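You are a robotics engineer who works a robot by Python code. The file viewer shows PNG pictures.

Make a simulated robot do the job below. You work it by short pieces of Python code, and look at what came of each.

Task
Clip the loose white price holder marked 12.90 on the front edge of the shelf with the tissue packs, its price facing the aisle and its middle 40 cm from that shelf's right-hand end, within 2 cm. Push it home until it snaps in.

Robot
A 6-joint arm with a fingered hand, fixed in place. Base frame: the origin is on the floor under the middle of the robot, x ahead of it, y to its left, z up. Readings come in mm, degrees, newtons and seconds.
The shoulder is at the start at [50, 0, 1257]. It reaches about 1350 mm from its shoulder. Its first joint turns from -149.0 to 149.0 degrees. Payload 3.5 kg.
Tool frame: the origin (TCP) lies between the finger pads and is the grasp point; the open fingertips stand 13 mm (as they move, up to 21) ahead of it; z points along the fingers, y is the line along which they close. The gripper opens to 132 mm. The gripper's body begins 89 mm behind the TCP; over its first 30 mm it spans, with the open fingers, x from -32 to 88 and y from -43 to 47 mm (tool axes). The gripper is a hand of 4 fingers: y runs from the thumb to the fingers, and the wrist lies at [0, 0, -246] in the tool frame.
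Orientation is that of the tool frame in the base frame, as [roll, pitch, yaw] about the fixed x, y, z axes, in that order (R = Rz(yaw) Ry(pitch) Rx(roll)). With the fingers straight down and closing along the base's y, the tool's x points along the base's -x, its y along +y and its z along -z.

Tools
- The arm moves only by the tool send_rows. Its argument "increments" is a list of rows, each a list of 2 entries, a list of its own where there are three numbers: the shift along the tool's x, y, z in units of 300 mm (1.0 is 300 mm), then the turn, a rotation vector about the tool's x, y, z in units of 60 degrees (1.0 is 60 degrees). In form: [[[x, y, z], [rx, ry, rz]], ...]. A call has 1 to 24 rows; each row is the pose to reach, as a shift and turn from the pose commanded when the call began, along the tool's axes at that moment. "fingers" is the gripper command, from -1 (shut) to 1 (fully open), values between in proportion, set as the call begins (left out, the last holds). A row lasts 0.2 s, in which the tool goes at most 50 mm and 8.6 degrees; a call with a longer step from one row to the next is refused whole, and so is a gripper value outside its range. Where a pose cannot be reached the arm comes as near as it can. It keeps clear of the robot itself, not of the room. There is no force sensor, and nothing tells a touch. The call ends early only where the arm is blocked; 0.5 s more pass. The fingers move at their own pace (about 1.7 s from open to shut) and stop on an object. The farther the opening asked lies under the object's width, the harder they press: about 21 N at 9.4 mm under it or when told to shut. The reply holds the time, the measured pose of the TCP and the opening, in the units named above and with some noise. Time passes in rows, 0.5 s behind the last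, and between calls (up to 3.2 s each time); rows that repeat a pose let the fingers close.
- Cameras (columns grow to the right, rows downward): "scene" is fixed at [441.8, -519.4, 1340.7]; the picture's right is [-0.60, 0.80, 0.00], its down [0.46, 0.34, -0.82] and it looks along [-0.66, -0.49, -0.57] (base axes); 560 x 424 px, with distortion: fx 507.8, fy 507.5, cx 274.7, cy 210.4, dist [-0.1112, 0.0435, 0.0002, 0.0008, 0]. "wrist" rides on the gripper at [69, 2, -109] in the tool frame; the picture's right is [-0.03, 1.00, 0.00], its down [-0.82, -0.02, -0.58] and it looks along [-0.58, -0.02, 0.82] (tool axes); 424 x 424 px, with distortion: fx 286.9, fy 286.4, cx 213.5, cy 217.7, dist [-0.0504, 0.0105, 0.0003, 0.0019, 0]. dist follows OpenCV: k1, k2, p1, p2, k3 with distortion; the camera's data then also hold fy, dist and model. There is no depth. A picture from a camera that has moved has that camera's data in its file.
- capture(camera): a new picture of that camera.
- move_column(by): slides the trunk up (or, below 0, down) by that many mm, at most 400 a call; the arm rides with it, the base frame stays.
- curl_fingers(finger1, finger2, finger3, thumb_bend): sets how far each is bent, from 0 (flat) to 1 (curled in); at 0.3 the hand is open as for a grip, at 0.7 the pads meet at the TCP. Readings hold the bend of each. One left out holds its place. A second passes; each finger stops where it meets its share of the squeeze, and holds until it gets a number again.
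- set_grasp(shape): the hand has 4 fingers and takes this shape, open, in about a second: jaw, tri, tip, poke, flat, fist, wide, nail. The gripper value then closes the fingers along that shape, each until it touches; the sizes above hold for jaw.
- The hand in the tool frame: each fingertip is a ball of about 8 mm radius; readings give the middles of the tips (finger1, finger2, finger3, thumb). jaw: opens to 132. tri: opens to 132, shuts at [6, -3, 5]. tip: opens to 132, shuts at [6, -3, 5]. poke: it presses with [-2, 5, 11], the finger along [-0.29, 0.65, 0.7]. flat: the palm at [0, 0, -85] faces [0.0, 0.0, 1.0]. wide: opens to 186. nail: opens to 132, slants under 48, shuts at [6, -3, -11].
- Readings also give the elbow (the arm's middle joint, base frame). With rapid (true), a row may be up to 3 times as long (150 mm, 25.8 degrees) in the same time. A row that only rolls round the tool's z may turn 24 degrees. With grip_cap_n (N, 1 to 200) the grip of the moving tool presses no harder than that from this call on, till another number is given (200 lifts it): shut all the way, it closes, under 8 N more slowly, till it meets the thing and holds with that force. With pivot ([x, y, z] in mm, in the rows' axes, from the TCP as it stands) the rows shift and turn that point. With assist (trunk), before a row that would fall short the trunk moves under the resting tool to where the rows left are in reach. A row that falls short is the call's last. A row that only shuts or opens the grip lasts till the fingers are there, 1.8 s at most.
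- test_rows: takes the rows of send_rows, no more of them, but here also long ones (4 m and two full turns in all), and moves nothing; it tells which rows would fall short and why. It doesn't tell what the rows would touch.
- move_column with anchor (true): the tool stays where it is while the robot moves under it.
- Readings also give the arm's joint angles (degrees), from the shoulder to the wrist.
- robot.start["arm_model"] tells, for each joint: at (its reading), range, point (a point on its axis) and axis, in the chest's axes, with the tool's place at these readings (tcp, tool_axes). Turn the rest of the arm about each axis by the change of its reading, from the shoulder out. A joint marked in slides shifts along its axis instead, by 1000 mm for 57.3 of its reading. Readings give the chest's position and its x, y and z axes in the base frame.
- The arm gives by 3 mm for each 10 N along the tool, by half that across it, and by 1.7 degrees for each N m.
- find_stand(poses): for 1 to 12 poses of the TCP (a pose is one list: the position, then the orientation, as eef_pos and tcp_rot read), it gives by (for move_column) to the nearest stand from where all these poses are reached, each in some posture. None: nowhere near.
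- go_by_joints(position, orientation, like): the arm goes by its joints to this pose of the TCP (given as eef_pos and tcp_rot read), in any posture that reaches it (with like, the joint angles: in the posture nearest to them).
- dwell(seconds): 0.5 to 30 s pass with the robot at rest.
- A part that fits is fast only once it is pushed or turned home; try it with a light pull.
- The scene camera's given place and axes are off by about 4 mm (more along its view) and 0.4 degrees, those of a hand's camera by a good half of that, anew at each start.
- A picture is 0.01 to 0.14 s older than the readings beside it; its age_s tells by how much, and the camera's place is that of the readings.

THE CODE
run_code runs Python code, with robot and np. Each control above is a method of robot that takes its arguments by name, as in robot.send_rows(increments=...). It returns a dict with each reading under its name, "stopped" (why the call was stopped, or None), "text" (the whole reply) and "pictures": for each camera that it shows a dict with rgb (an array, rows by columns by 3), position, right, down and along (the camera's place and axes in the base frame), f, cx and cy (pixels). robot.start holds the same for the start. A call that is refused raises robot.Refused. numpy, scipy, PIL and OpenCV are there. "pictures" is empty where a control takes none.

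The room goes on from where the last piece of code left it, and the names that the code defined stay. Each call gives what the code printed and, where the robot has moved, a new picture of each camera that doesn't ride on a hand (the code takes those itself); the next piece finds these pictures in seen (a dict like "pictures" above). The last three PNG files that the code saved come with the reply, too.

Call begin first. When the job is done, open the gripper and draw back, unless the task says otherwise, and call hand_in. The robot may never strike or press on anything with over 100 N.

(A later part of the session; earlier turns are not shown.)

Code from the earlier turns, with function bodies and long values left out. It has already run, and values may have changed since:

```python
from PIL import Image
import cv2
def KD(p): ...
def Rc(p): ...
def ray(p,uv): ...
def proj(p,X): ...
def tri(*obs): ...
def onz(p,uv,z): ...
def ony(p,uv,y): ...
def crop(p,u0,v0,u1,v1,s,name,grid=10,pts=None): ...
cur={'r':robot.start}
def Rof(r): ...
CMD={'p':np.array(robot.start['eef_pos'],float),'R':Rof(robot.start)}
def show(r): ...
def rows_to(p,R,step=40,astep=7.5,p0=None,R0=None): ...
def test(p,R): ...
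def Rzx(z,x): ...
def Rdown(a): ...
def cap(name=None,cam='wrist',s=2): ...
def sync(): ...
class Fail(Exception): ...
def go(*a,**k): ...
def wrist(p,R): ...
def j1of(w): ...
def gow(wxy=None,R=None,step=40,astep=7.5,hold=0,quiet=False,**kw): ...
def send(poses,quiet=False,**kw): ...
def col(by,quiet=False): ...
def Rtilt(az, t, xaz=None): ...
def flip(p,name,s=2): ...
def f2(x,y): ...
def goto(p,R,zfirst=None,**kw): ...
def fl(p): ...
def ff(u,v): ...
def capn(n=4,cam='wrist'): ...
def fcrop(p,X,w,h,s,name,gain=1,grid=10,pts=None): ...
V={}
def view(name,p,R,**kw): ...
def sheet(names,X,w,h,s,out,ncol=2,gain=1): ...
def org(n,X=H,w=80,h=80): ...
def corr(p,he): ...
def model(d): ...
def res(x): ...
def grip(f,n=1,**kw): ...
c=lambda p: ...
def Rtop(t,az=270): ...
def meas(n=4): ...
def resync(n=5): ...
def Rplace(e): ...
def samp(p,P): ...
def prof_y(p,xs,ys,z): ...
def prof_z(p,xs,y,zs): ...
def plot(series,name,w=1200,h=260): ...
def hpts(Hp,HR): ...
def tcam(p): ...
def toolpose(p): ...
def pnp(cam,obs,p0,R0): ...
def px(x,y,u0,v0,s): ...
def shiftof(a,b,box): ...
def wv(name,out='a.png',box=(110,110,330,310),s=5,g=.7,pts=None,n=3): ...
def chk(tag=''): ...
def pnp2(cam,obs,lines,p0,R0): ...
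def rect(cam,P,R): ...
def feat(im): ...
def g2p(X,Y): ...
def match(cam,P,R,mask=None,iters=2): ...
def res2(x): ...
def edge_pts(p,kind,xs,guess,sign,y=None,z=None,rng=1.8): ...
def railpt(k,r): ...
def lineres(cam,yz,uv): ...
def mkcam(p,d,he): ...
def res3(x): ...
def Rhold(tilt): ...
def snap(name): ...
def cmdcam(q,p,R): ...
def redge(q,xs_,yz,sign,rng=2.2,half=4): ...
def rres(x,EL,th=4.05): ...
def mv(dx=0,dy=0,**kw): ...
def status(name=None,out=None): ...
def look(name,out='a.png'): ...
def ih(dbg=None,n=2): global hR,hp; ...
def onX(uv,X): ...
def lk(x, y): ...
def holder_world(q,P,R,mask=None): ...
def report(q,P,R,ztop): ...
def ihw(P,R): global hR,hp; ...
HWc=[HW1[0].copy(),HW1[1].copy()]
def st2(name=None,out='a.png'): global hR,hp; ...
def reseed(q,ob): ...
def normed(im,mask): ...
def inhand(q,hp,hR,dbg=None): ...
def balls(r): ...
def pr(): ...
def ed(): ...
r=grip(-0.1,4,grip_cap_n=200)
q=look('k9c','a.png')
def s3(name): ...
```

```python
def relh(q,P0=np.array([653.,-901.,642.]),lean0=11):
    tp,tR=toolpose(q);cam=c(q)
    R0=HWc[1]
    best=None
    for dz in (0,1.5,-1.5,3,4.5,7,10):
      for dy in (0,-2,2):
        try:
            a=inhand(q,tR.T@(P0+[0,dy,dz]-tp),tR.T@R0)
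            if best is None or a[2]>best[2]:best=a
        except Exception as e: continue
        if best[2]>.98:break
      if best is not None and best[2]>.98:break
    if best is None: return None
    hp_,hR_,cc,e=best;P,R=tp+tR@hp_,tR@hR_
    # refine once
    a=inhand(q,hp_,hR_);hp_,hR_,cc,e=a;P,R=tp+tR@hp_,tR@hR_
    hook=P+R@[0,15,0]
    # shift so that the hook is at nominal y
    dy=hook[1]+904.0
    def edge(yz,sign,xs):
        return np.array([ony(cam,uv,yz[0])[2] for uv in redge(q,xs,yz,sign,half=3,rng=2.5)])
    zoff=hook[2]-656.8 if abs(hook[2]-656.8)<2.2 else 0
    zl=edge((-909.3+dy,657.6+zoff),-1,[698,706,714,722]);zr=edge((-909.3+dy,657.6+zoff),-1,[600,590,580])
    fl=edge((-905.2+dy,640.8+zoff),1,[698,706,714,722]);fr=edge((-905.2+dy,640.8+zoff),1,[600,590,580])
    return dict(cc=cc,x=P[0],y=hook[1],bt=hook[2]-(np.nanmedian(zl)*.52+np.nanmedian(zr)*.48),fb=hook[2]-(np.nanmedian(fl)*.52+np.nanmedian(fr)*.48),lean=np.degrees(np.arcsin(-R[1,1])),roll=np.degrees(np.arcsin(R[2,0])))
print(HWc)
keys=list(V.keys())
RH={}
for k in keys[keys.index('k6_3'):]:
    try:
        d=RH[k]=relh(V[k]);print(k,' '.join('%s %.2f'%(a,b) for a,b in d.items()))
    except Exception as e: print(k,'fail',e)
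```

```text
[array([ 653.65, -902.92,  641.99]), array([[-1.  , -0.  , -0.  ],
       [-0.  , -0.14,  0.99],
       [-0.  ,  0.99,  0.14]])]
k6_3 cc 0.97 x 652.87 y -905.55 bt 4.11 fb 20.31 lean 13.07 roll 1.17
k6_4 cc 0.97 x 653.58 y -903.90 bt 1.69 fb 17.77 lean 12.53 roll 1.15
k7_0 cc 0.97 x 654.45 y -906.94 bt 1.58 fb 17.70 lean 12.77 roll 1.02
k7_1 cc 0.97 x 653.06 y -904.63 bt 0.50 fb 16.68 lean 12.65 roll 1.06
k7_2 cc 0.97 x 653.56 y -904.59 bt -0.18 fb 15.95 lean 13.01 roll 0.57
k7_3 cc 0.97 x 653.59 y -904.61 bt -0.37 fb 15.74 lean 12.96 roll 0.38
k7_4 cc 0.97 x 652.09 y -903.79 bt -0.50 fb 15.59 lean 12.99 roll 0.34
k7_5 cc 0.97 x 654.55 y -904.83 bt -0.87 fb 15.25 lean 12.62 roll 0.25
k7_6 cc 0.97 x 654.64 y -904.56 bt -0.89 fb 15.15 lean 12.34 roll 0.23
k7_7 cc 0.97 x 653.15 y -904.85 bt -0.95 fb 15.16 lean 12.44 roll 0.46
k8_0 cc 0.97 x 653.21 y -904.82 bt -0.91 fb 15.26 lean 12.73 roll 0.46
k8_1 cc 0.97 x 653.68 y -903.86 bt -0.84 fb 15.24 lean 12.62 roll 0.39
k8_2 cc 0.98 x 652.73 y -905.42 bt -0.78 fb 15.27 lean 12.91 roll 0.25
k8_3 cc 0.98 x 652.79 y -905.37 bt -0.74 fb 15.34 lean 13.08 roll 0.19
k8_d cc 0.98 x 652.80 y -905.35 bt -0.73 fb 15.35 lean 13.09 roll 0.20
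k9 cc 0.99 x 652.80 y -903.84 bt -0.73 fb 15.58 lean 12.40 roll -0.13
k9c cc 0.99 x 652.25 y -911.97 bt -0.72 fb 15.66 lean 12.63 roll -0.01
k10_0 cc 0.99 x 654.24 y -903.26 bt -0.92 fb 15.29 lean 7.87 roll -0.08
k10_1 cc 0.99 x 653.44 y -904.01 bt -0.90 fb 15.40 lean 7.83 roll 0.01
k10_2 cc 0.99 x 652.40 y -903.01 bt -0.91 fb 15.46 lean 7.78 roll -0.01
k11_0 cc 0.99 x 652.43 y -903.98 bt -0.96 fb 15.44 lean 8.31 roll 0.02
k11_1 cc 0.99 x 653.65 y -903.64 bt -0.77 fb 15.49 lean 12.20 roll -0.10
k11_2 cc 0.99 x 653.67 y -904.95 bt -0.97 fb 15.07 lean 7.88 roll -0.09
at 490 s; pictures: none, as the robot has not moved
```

```python
for k in keys[keys.index('H0'):keys.index('k1_1')]:
    try:
        q=V[k];tp,tR=toolpose(q)
        d=RH[k]=relh(q);print(k,'tcp',tp.round(1),'e %.0f'%np.degrees(np.arcsin(-tR[2,2])),' '.join('%s %.2f'%(a,b) for a,b in d.items()) if d else None)
    except Exception as e: print(k,'fail',e)
# contact sheet
ks=keys[keys.index('H0'):keys.index('k1_0')]
tiles=[]
for k in ks:
    im=np.ascontiguousarray(np.rot90(np.clip((V[k]['rgb']/255.)**.75*290,0,255).astype(np.uint8)[60:360,110:330]))
    cv2.putText(im,k,(5,20),cv2.FONT_HERSHEY_SIMPLEX,.7,(255,0,0),2);tiles.append(im)
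while len(tiles)%6: tiles.append(np.zeros_like(tiles[0]))
Image.fromarray(np.vstack([np.hstack(tiles[i:i+6]) for i in range(0,len(tiles),6)])).save('a.png')
```

```text
H0 tcp [ 652.7 -859.6  644.6] e 12 cc 0.99 x 652.57 y -902.29 bt -0.85 fb 15.65 lean 7.83 roll 0.01
H1 tcp [ 653.5 -895.2  631.6] e 11 cc 0.99 x 654.07 y -904.02 bt -1.00 fb 16.20 lean 12.10 roll 0.04
H2 tcp [ 651.3 -895.1  630. ] e 11 cc 0.99 x 651.70 y -904.05 bt -0.98 fb 16.16 lean 12.00 roll -0.10
H3 tcp [ 652.8 -895.7  643.4] e 11 cc 0.99 x 653.28 y -902.50 bt -0.72 fb 15.83 lean 11.82 roll -0.03
H4 tcp [ 653.4 -895.2  642.5] e 11 cc 0.99 x 653.68 y -903.34 bt -0.86 fb 15.64 lean 7.87 roll 0.02
H5 tcp [ 653.4 -895.2  642.5] e 11 cc 0.99 x 653.68 y -903.33 bt -0.85 fb 15.63 lean 7.87 roll 0.02
I0 tcp [ 652.9 -898.3  642.9] e 12 cc 0.99 x 652.71 y -904.48 bt -0.86 fb 15.71 lean 7.67 roll -0.01
I1 tcp [ 654.3 -897.3  653.6] e 11 cc 0.99 x 653.55 y -902.50 bt 3.32 fb 19.95 lean 7.87 roll 1.01
I2 tcp [ 653.5 -896.6  654.6] e 12 cc 0.99 x 652.91 y -904.42 bt 5.11 fb 21.53 lean 13.37 roll 0.86
I3 tcp [ 653.7 -895.5  647.6] e 12 cc 0.99 x 653.20 y -903.07 bt -0.61 fb 15.85 lean 10.76 roll -0.07
J0 tcp [ 651.3 -963.6  703.6] e 77 None
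J1 tcp [ 650.4 -964.2  680.3] e 84 None
J2 tcp [ 653.2 -962.6  697.8] e 81 None
K0 tcp [ 656.6 -863.6  646.9] e 12 cc 0.99 x 652.91 y -902.78 bt -0.83 fb 15.56 lean 7.78 roll -0.02
K1 tcp [ 653.5 -896.9  651.2] e 12 cc 0.99 x 652.33 y -904.01 bt 1.11 fb 17.50 lean 7.80 roll -0.05
L0 tcp [ 653.  -897.6  652.9] e 12 cc 0.99 x 653.01 y -904.59 bt 2.68 fb 19.27 lean 11.70 roll -0.09
L1 tcp [ 653.4 -897.7  651.1] e 12 cc 0.99 x 653.39 y -904.33 bt 3.58 fb 20.05 lean 19.75 roll 0.63
L2 tcp [ 651.4 -897.6  647.2] e 12 cc 0.99 x 651.58 y -904.25 bt -0.90 fb 15.48 lean 7.98 roll 0.06
M0 tcp [ 652.8 -904.4  643.7] e 25 cc 0.99 x 652.73 y -904.79 bt -0.99 fb 15.08 lean 7.88 roll -0.13
M1 tcp [ 652.4 -901.   630.5] e 24 cc 0.99 x 652.12 y -904.30 bt -0.69 fb 15.77 lean 11.89 roll -0.05
M2 tcp [ 654.9 -900.3  629.3] e 24 cc 0.99 x 654.79 y -903.28 bt -0.68 fb 15.75 lean 11.80 roll -0.12
M3 tcp [ 653.2 -902.1  649.3] e 25 cc 0.99 x 651.82 y -903.97 bt -1.07 fb 15.10 lean 7.95 roll -0.01
N0 tcp [ 653.  -912.7  647.9] e 25 cc 0.99 x 652.32 y -903.76 bt 1.51 fb 19.12 lean 5.71 roll -0.06
N1 tcp [ 653.  -910.4  645.6] e 25 cc 0.99 x 652.07 y -903.51 bt -1.06 fb 14.99 lean 7.96 roll 0.02
N2 tcp [ 653.  -910.3  645.6] e 25 cc 0.94 x 651.70 y -904.37 bt -0.82 fb 15.32 lean 6.77 roll 0.46
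N3 tcp [ 653.1 -908.7  648. ] e 25 cc 0.94 x 651.92 y -903.37 bt 0.85 fb 17.45 lean 7.83 roll 0.89
N4 tcp [ 653.  -909.   648.6] e 25 cc 0.90 x 652.06 y -904.36 bt 1.06 fb 17.04 lean 9.14 roll 1.56
N5 tcp [ 653.5 -909.6  648.9] e 25 cc 0.99 x 653.29 y -904.19 bt -1.06 fb 14.96 lean 7.87 roll -0.04
O1 tcp [ 652.9 -910.3  641.2] e 25 cc 0.98 x 652.41 y -904.22 bt -1.05 fb 15.02 lean 6.62 roll 0.56
O2 tcp [ 654.3 -908.7  645.1] e 25 cc 0.97 x 653.83 y -903.58 bt 1.95 fb 18.10 lean 8.23 roll 1.02
k0 tcp [ 654.3 -908.7  645.1] e 25 cc 0.97 x 653.82 y -903.60 bt 1.95 fb 18.10 lean 8.24 roll 1.02
k1_0 tcp [ 653.6 -910.3  647.4] e 25 cc 0.97 x 653.09 y -904.76 bt 3.27 fb 19.55 lean 7.53 roll 0.95
at 490 s; pictures: a.png
```

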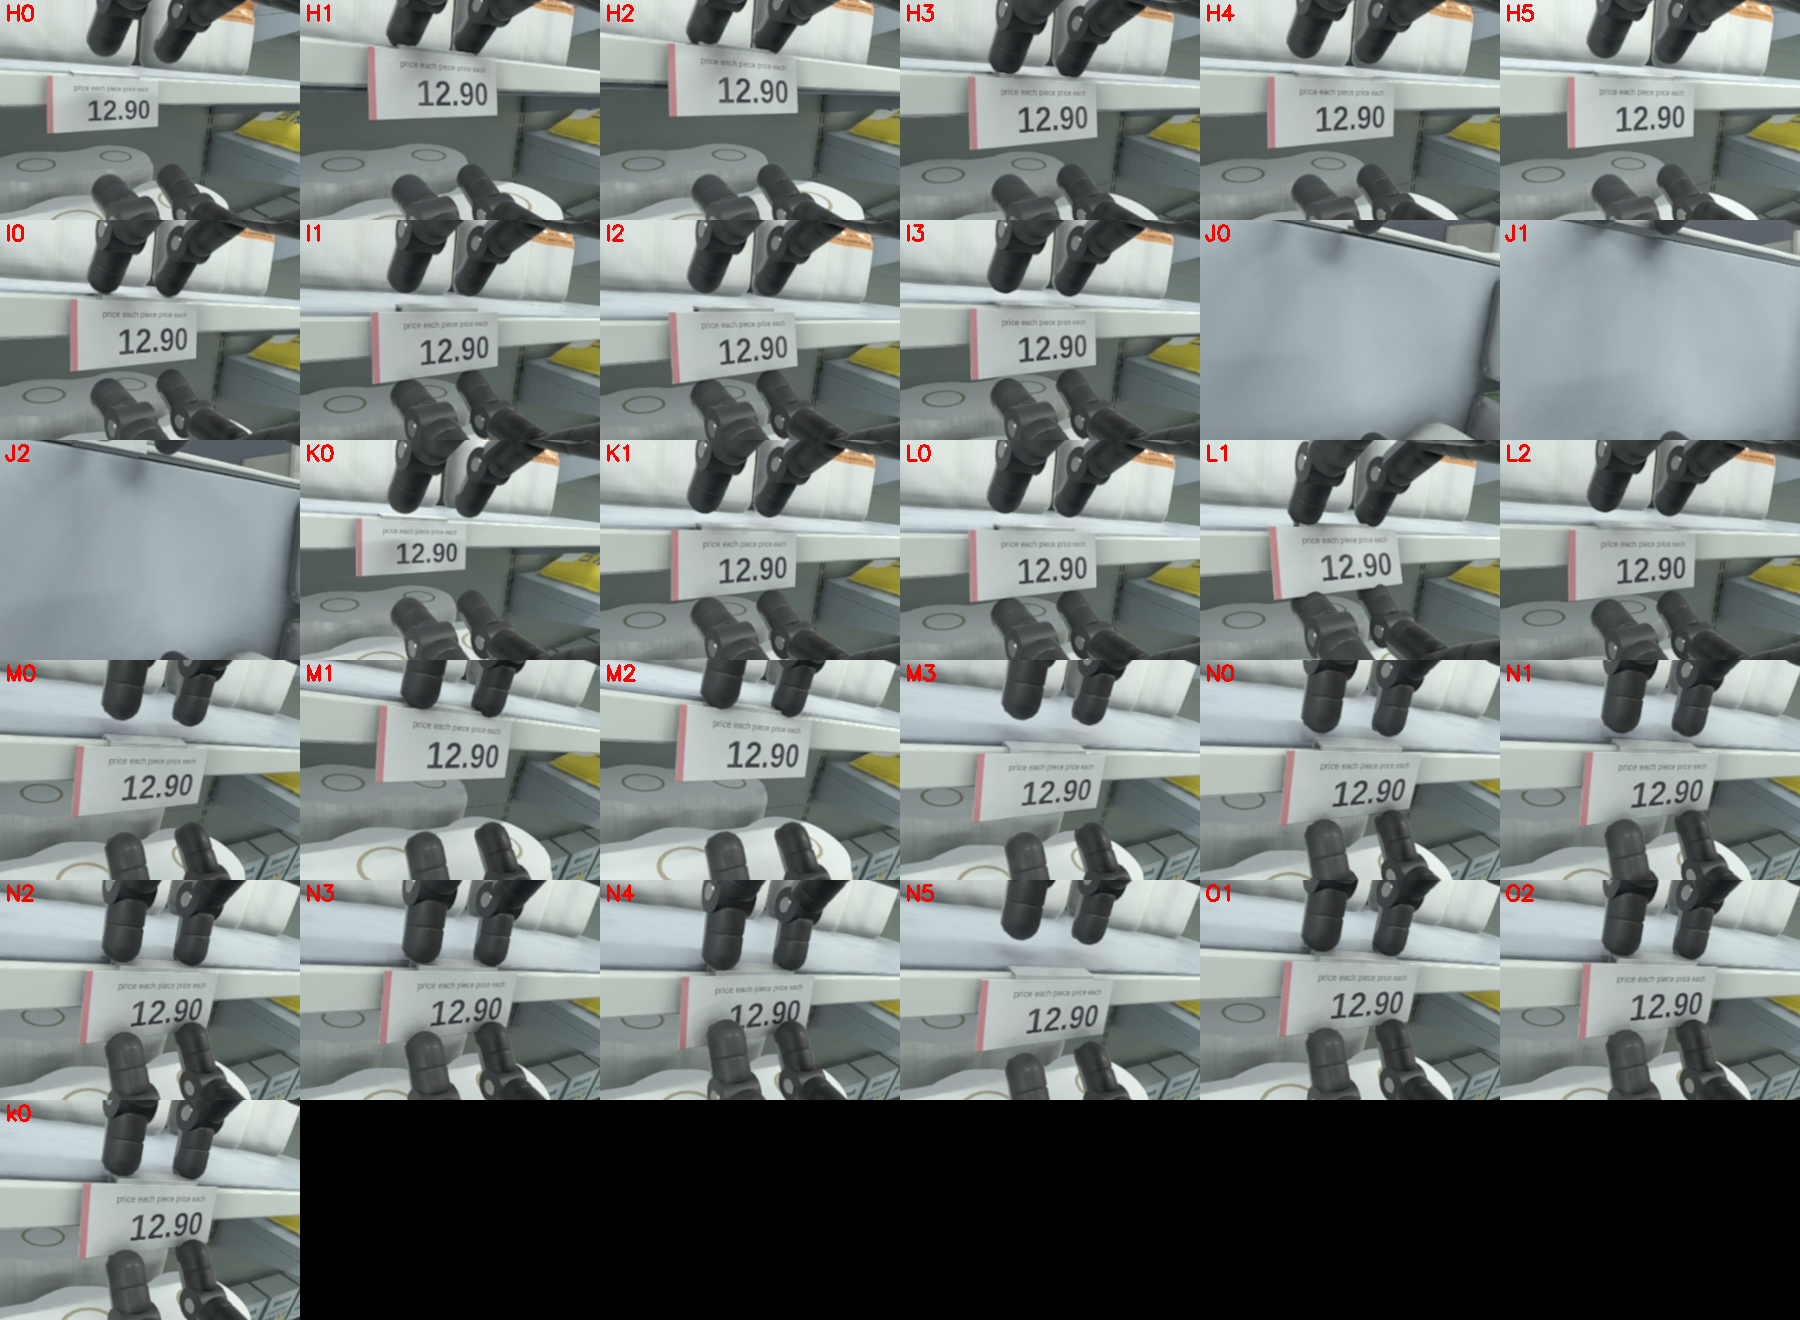

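```python
def sheet(ks,out,nc=4,rot=None):
    tiles=[]
    for k in ks:
        q=V[k];im=np.clip((q['rgb']/255.)**.8*280,0,255).astype(np.uint8)
        if im.shape[0]!=im.shape[1]: im=cv2.resize(im,(424,424))
        # rotate so that world-up is up
        d=np.array(q['down']);r=np.array(q['right'])
        kk=int(np.argmax([-d[2],r[2],d[2],-r[2]]))
        im=np.ascontiguousarray(np.rot90(im,kk))
        cv2.putText(im,k,(5,20),cv2.FONT_HERSHEY_SIMPLEX,.7,(255,0,0),2);tiles.append(im)
    while len(tiles)%nc: tiles.append(np.zeros_like(tiles[0]))
    Image.fromarray(np.vstack([np.hstack(tiles[i:i+nc]) for i in range(0,len(tiles),nc)])).save(out)
sheet(keys[:14],'a.png')
sheet(keys[14:29],'b.png')
sheet(keys[29:39],'c.png')
```

```text
at 490 s; pictures: a.png, b.png, c.png
```

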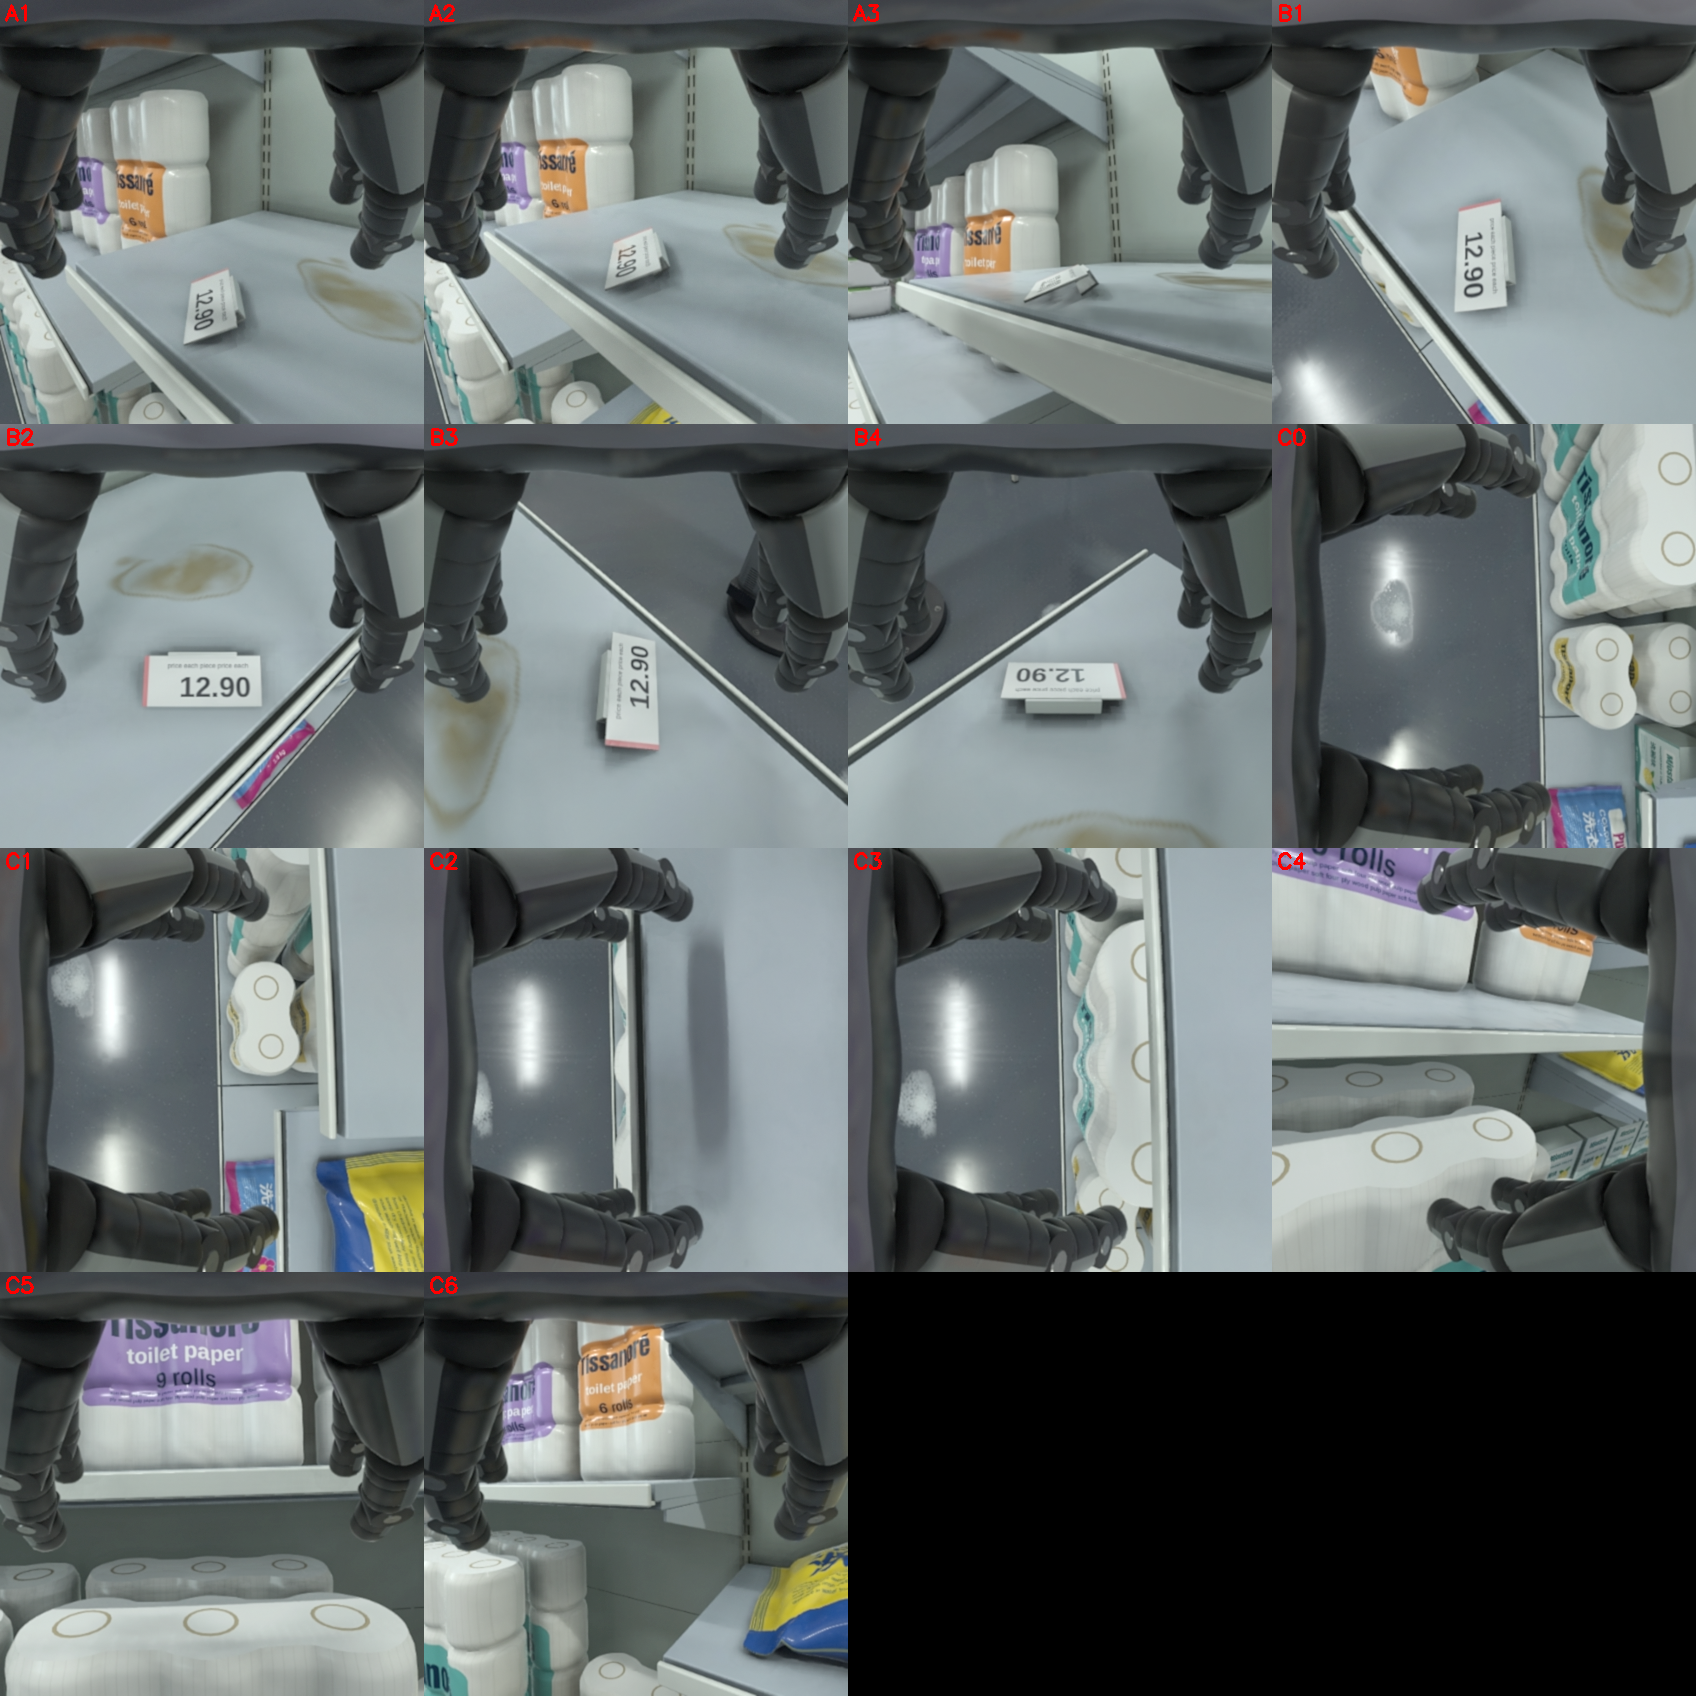

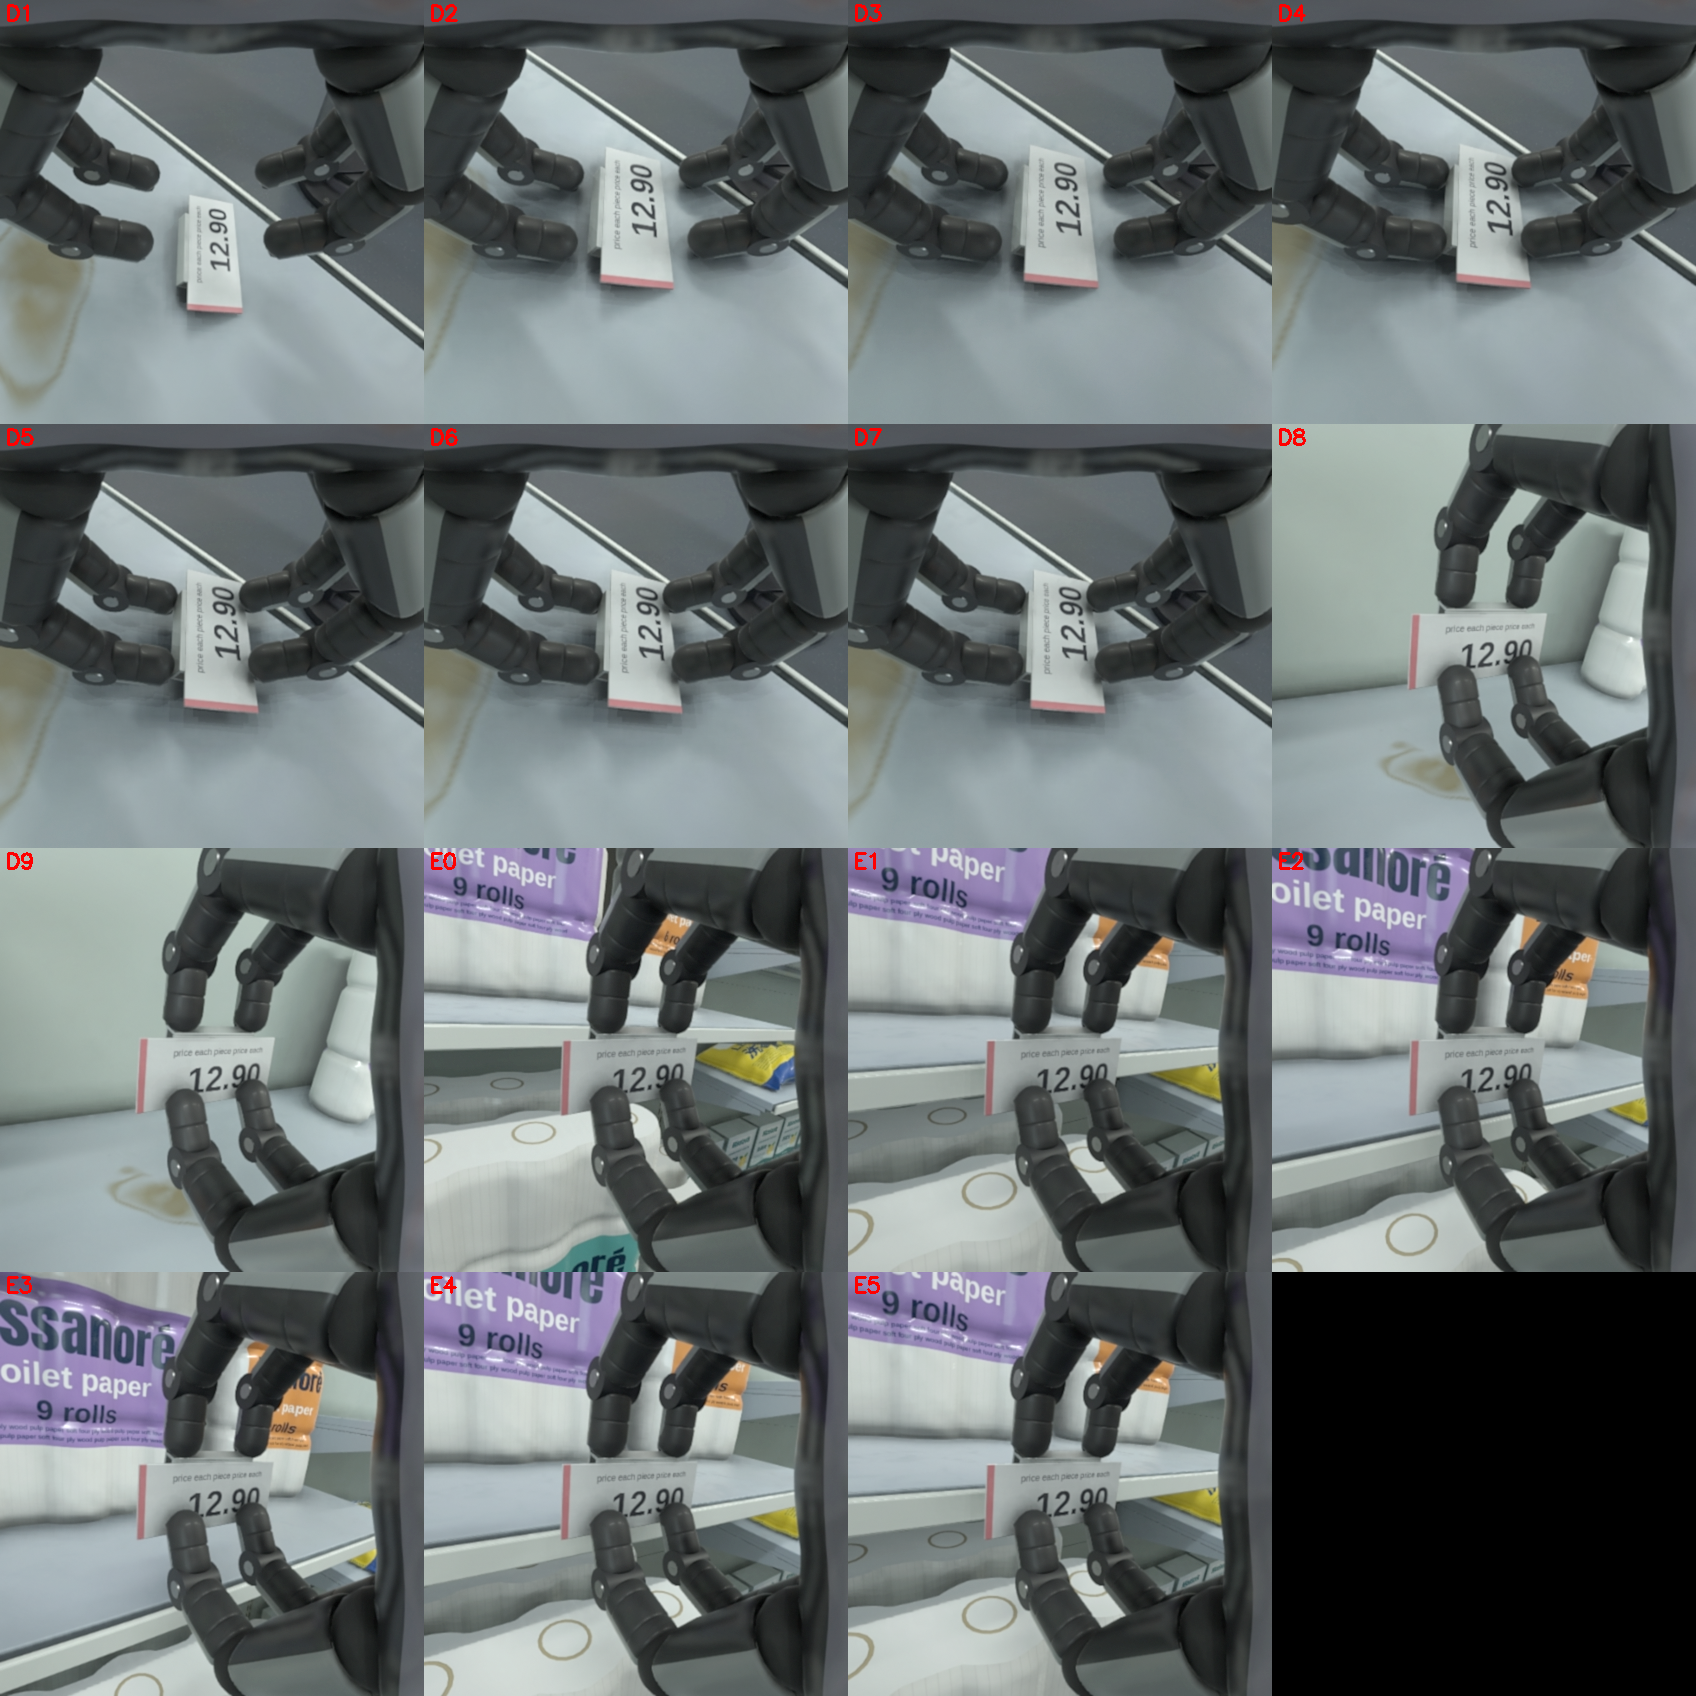

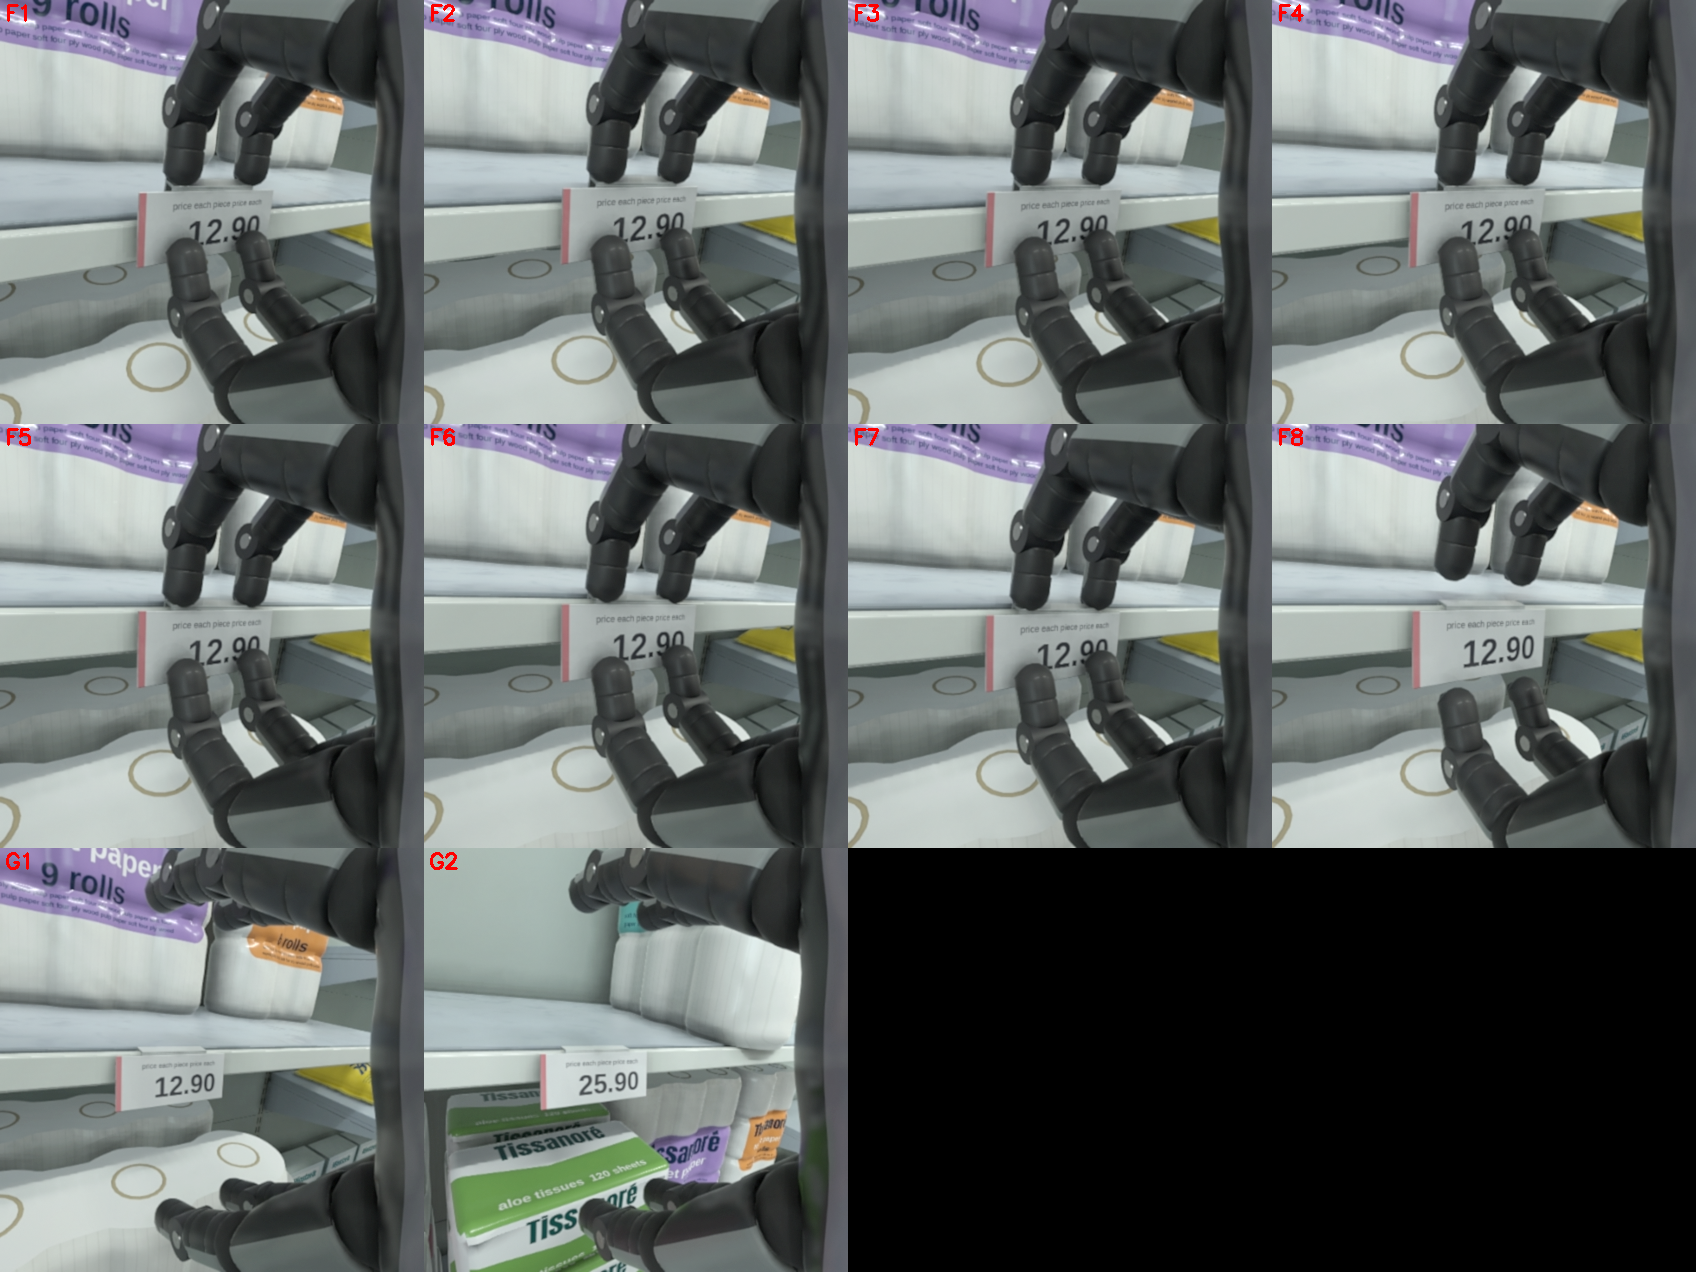

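```python
ims=[]
for k in ('G1','G2'):
    im=np.rot90(np.clip((V[k]['rgb']/255.)**1.0*290,0,255).astype(np.uint8))
    ims.append(cv2.resize(np.ascontiguousarray(im[185:275,95:245]),None,fx=10,fy=10,interpolation=cv2.INTER_LANCZOS4))
    print(k,toolpose(V[k])[0])
Image.fromarray(np.vstack(ims)).save('a.png')
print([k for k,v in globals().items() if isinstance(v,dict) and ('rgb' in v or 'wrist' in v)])
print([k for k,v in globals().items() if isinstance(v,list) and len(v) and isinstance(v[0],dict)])
```

```text
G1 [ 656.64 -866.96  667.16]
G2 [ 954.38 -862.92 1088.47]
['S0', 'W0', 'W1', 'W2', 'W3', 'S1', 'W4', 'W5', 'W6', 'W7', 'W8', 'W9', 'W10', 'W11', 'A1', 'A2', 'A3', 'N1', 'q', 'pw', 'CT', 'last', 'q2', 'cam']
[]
at 490 s; pictures: a.png
```

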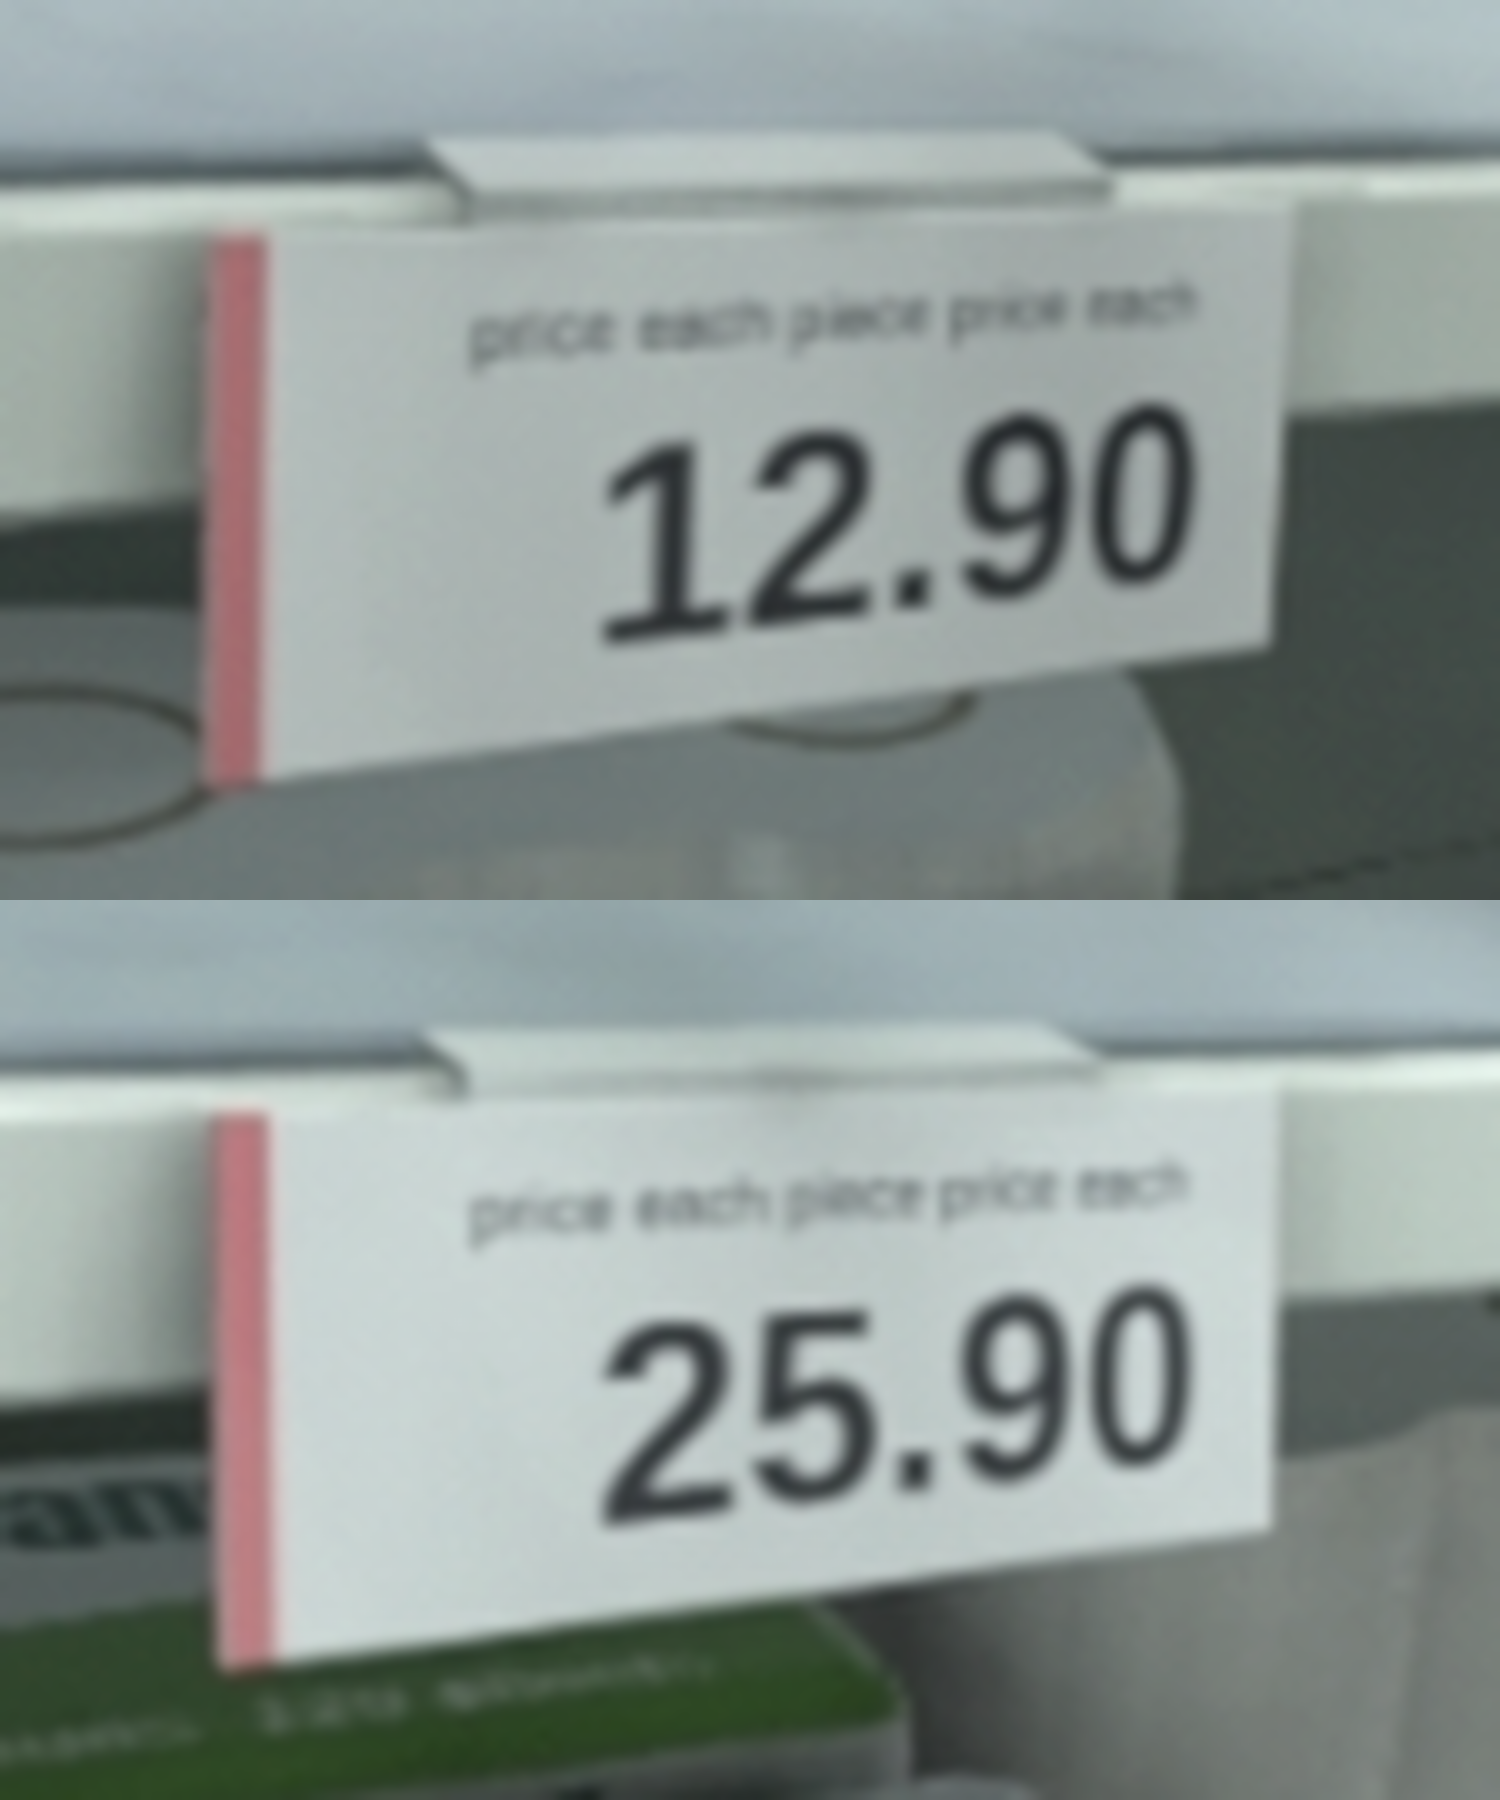

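```python
for i in range(12): V[f'W{i}']=globals()[f'W{i}'] if 'rgb' in globals()[f'W{i}'] else globals()[f'W{i}']['wrist']
sheet([f'W{i}' for i in range(12)],'a.png',nc=4)
for i in range(12):print(i,np.round(V[f'W{i}']['position']),np.round(V[f'W{i}']['along'],2))
```

```text
0 [-299. -770. 1119.] [ 0.58 -0.01 -0.82]
1 [-162. -806. 1118.] [-0.57  0.12 -0.82]
2 [-190. -759. 1119.] [-0.51 -0.27 -0.82]
3 [-270. -788. 1104.] [-0.91 -0.23 -0.34]
4 [-177. -582. 1107.] [-0.8  -0.54 -0.26]
5 [   3. -543. 1103.] [-0.01 -0.94 -0.34]
6 [  67. -535. 1104.] [ 0.66 -0.67 -0.34]
7 [ 341. -499. 1104.] [ 0.38 -0.86 -0.34]
8 [ 530. -500.  906.] [ 0.39 -0.86 -0.34]
9 [ 805. -567.  902.] [ 0.44 -0.79 -0.42]
10 [ 834. -571.  945.] [ 0.47 -0.84  0.26]
11 [ -37. -572.  927.] [ 0.55 -0.81 -0.22]
at 490 s; pictures: a.png
```

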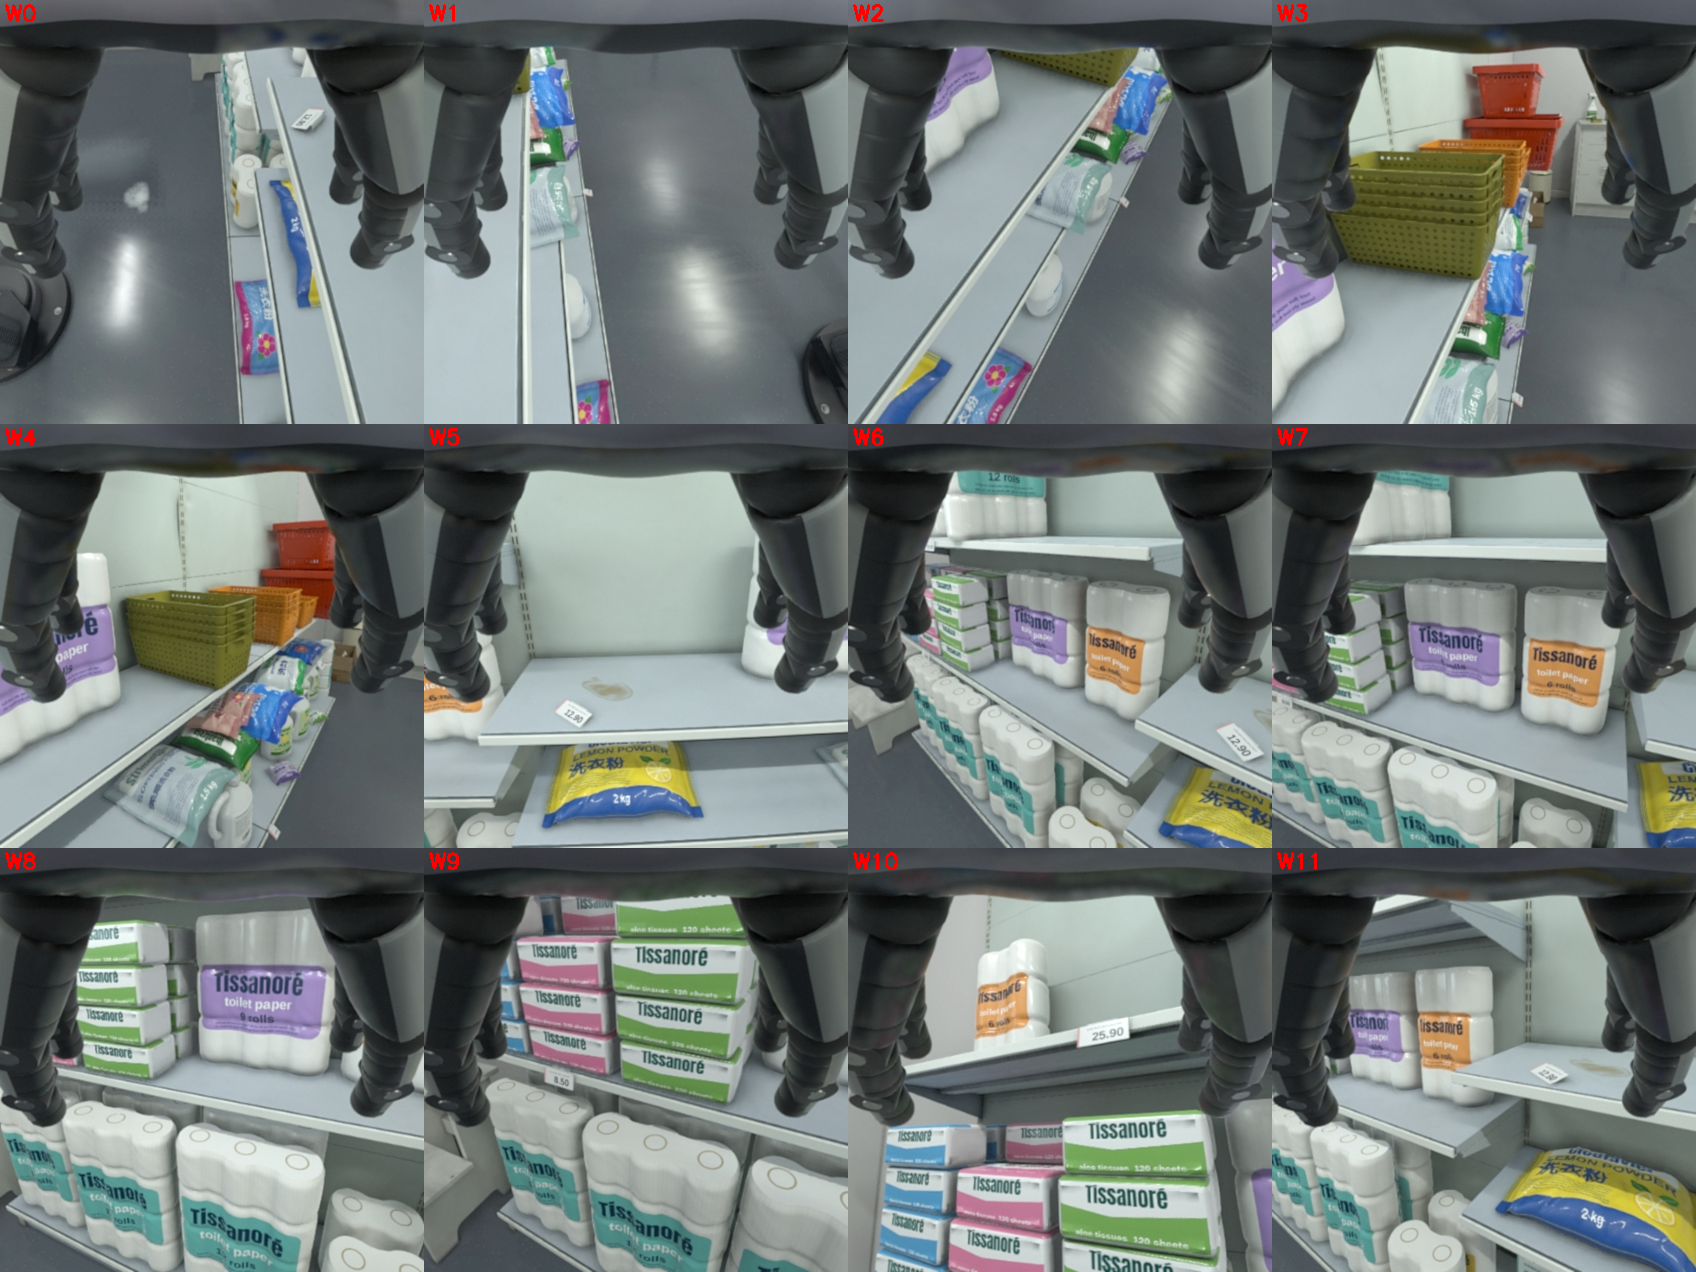

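```python
print(CMD['p'])
col(4,quiet=True)
r=grip(-0.27,3);print(r['finger_gap'],r['fingertips'])
goto(np.array([648.27,-897.5,640.5]),Rplace(25),quiet=True,astep=1.5,hold=1);s3('m0')
mv(0,-11.0,step=3,hold=2);s3('m1');print(CMD['p']);print(balls(cur['r']))
```

```text
[ 648.27 -897.67  636.71]
48.8 [[17.0, 32.2, -10.7], [-18.7, 30.9, -9.9], [-18.0, -32.3, -10.7], [17.5, -32.2, -10.7]]
cmdz 640.5 off [ 6.2  -0.75  1.23] | x 653.3 topy -902.8 top-BT -0.59 top-FB 15.79 lean 7.9 roll -0.0 cc 0.993 | tips y [ 32.2  30.9 -32.3 -32.2] up [-902.12  675.42 -902.37  673.94]
      edge [ -1.15 -12.85   7.12] F [-1.22 18.32 -3.11] tilt -17.1 gap 48.8
cmdz 640.5 off [ 6.29 -1.26  1.17] | x 653.5 topy -904.0 top-BT -1.04 top-FB 14.82 lean 7.8 roll -0.1 cc 0.992 | tips y [ 32.2  30.9 -32.3 -32.2] up [-913.66  675.39 -913.95  673.84]
      edge [ -1.01 -16.78  -2.35] F [ -1.06  14.36 -12.66] tilt -17.3 gap 48.8
[ 648.27 -908.5   640.5 ]
[[ 670.4  -913.97  674.7 ]
 [ 634.7  -914.14  673.18]
 [ 635.4  -886.61  616.29]
 [ 670.9  -886.65  616.38]]
at 494 s; pictures: scene, a.png
```

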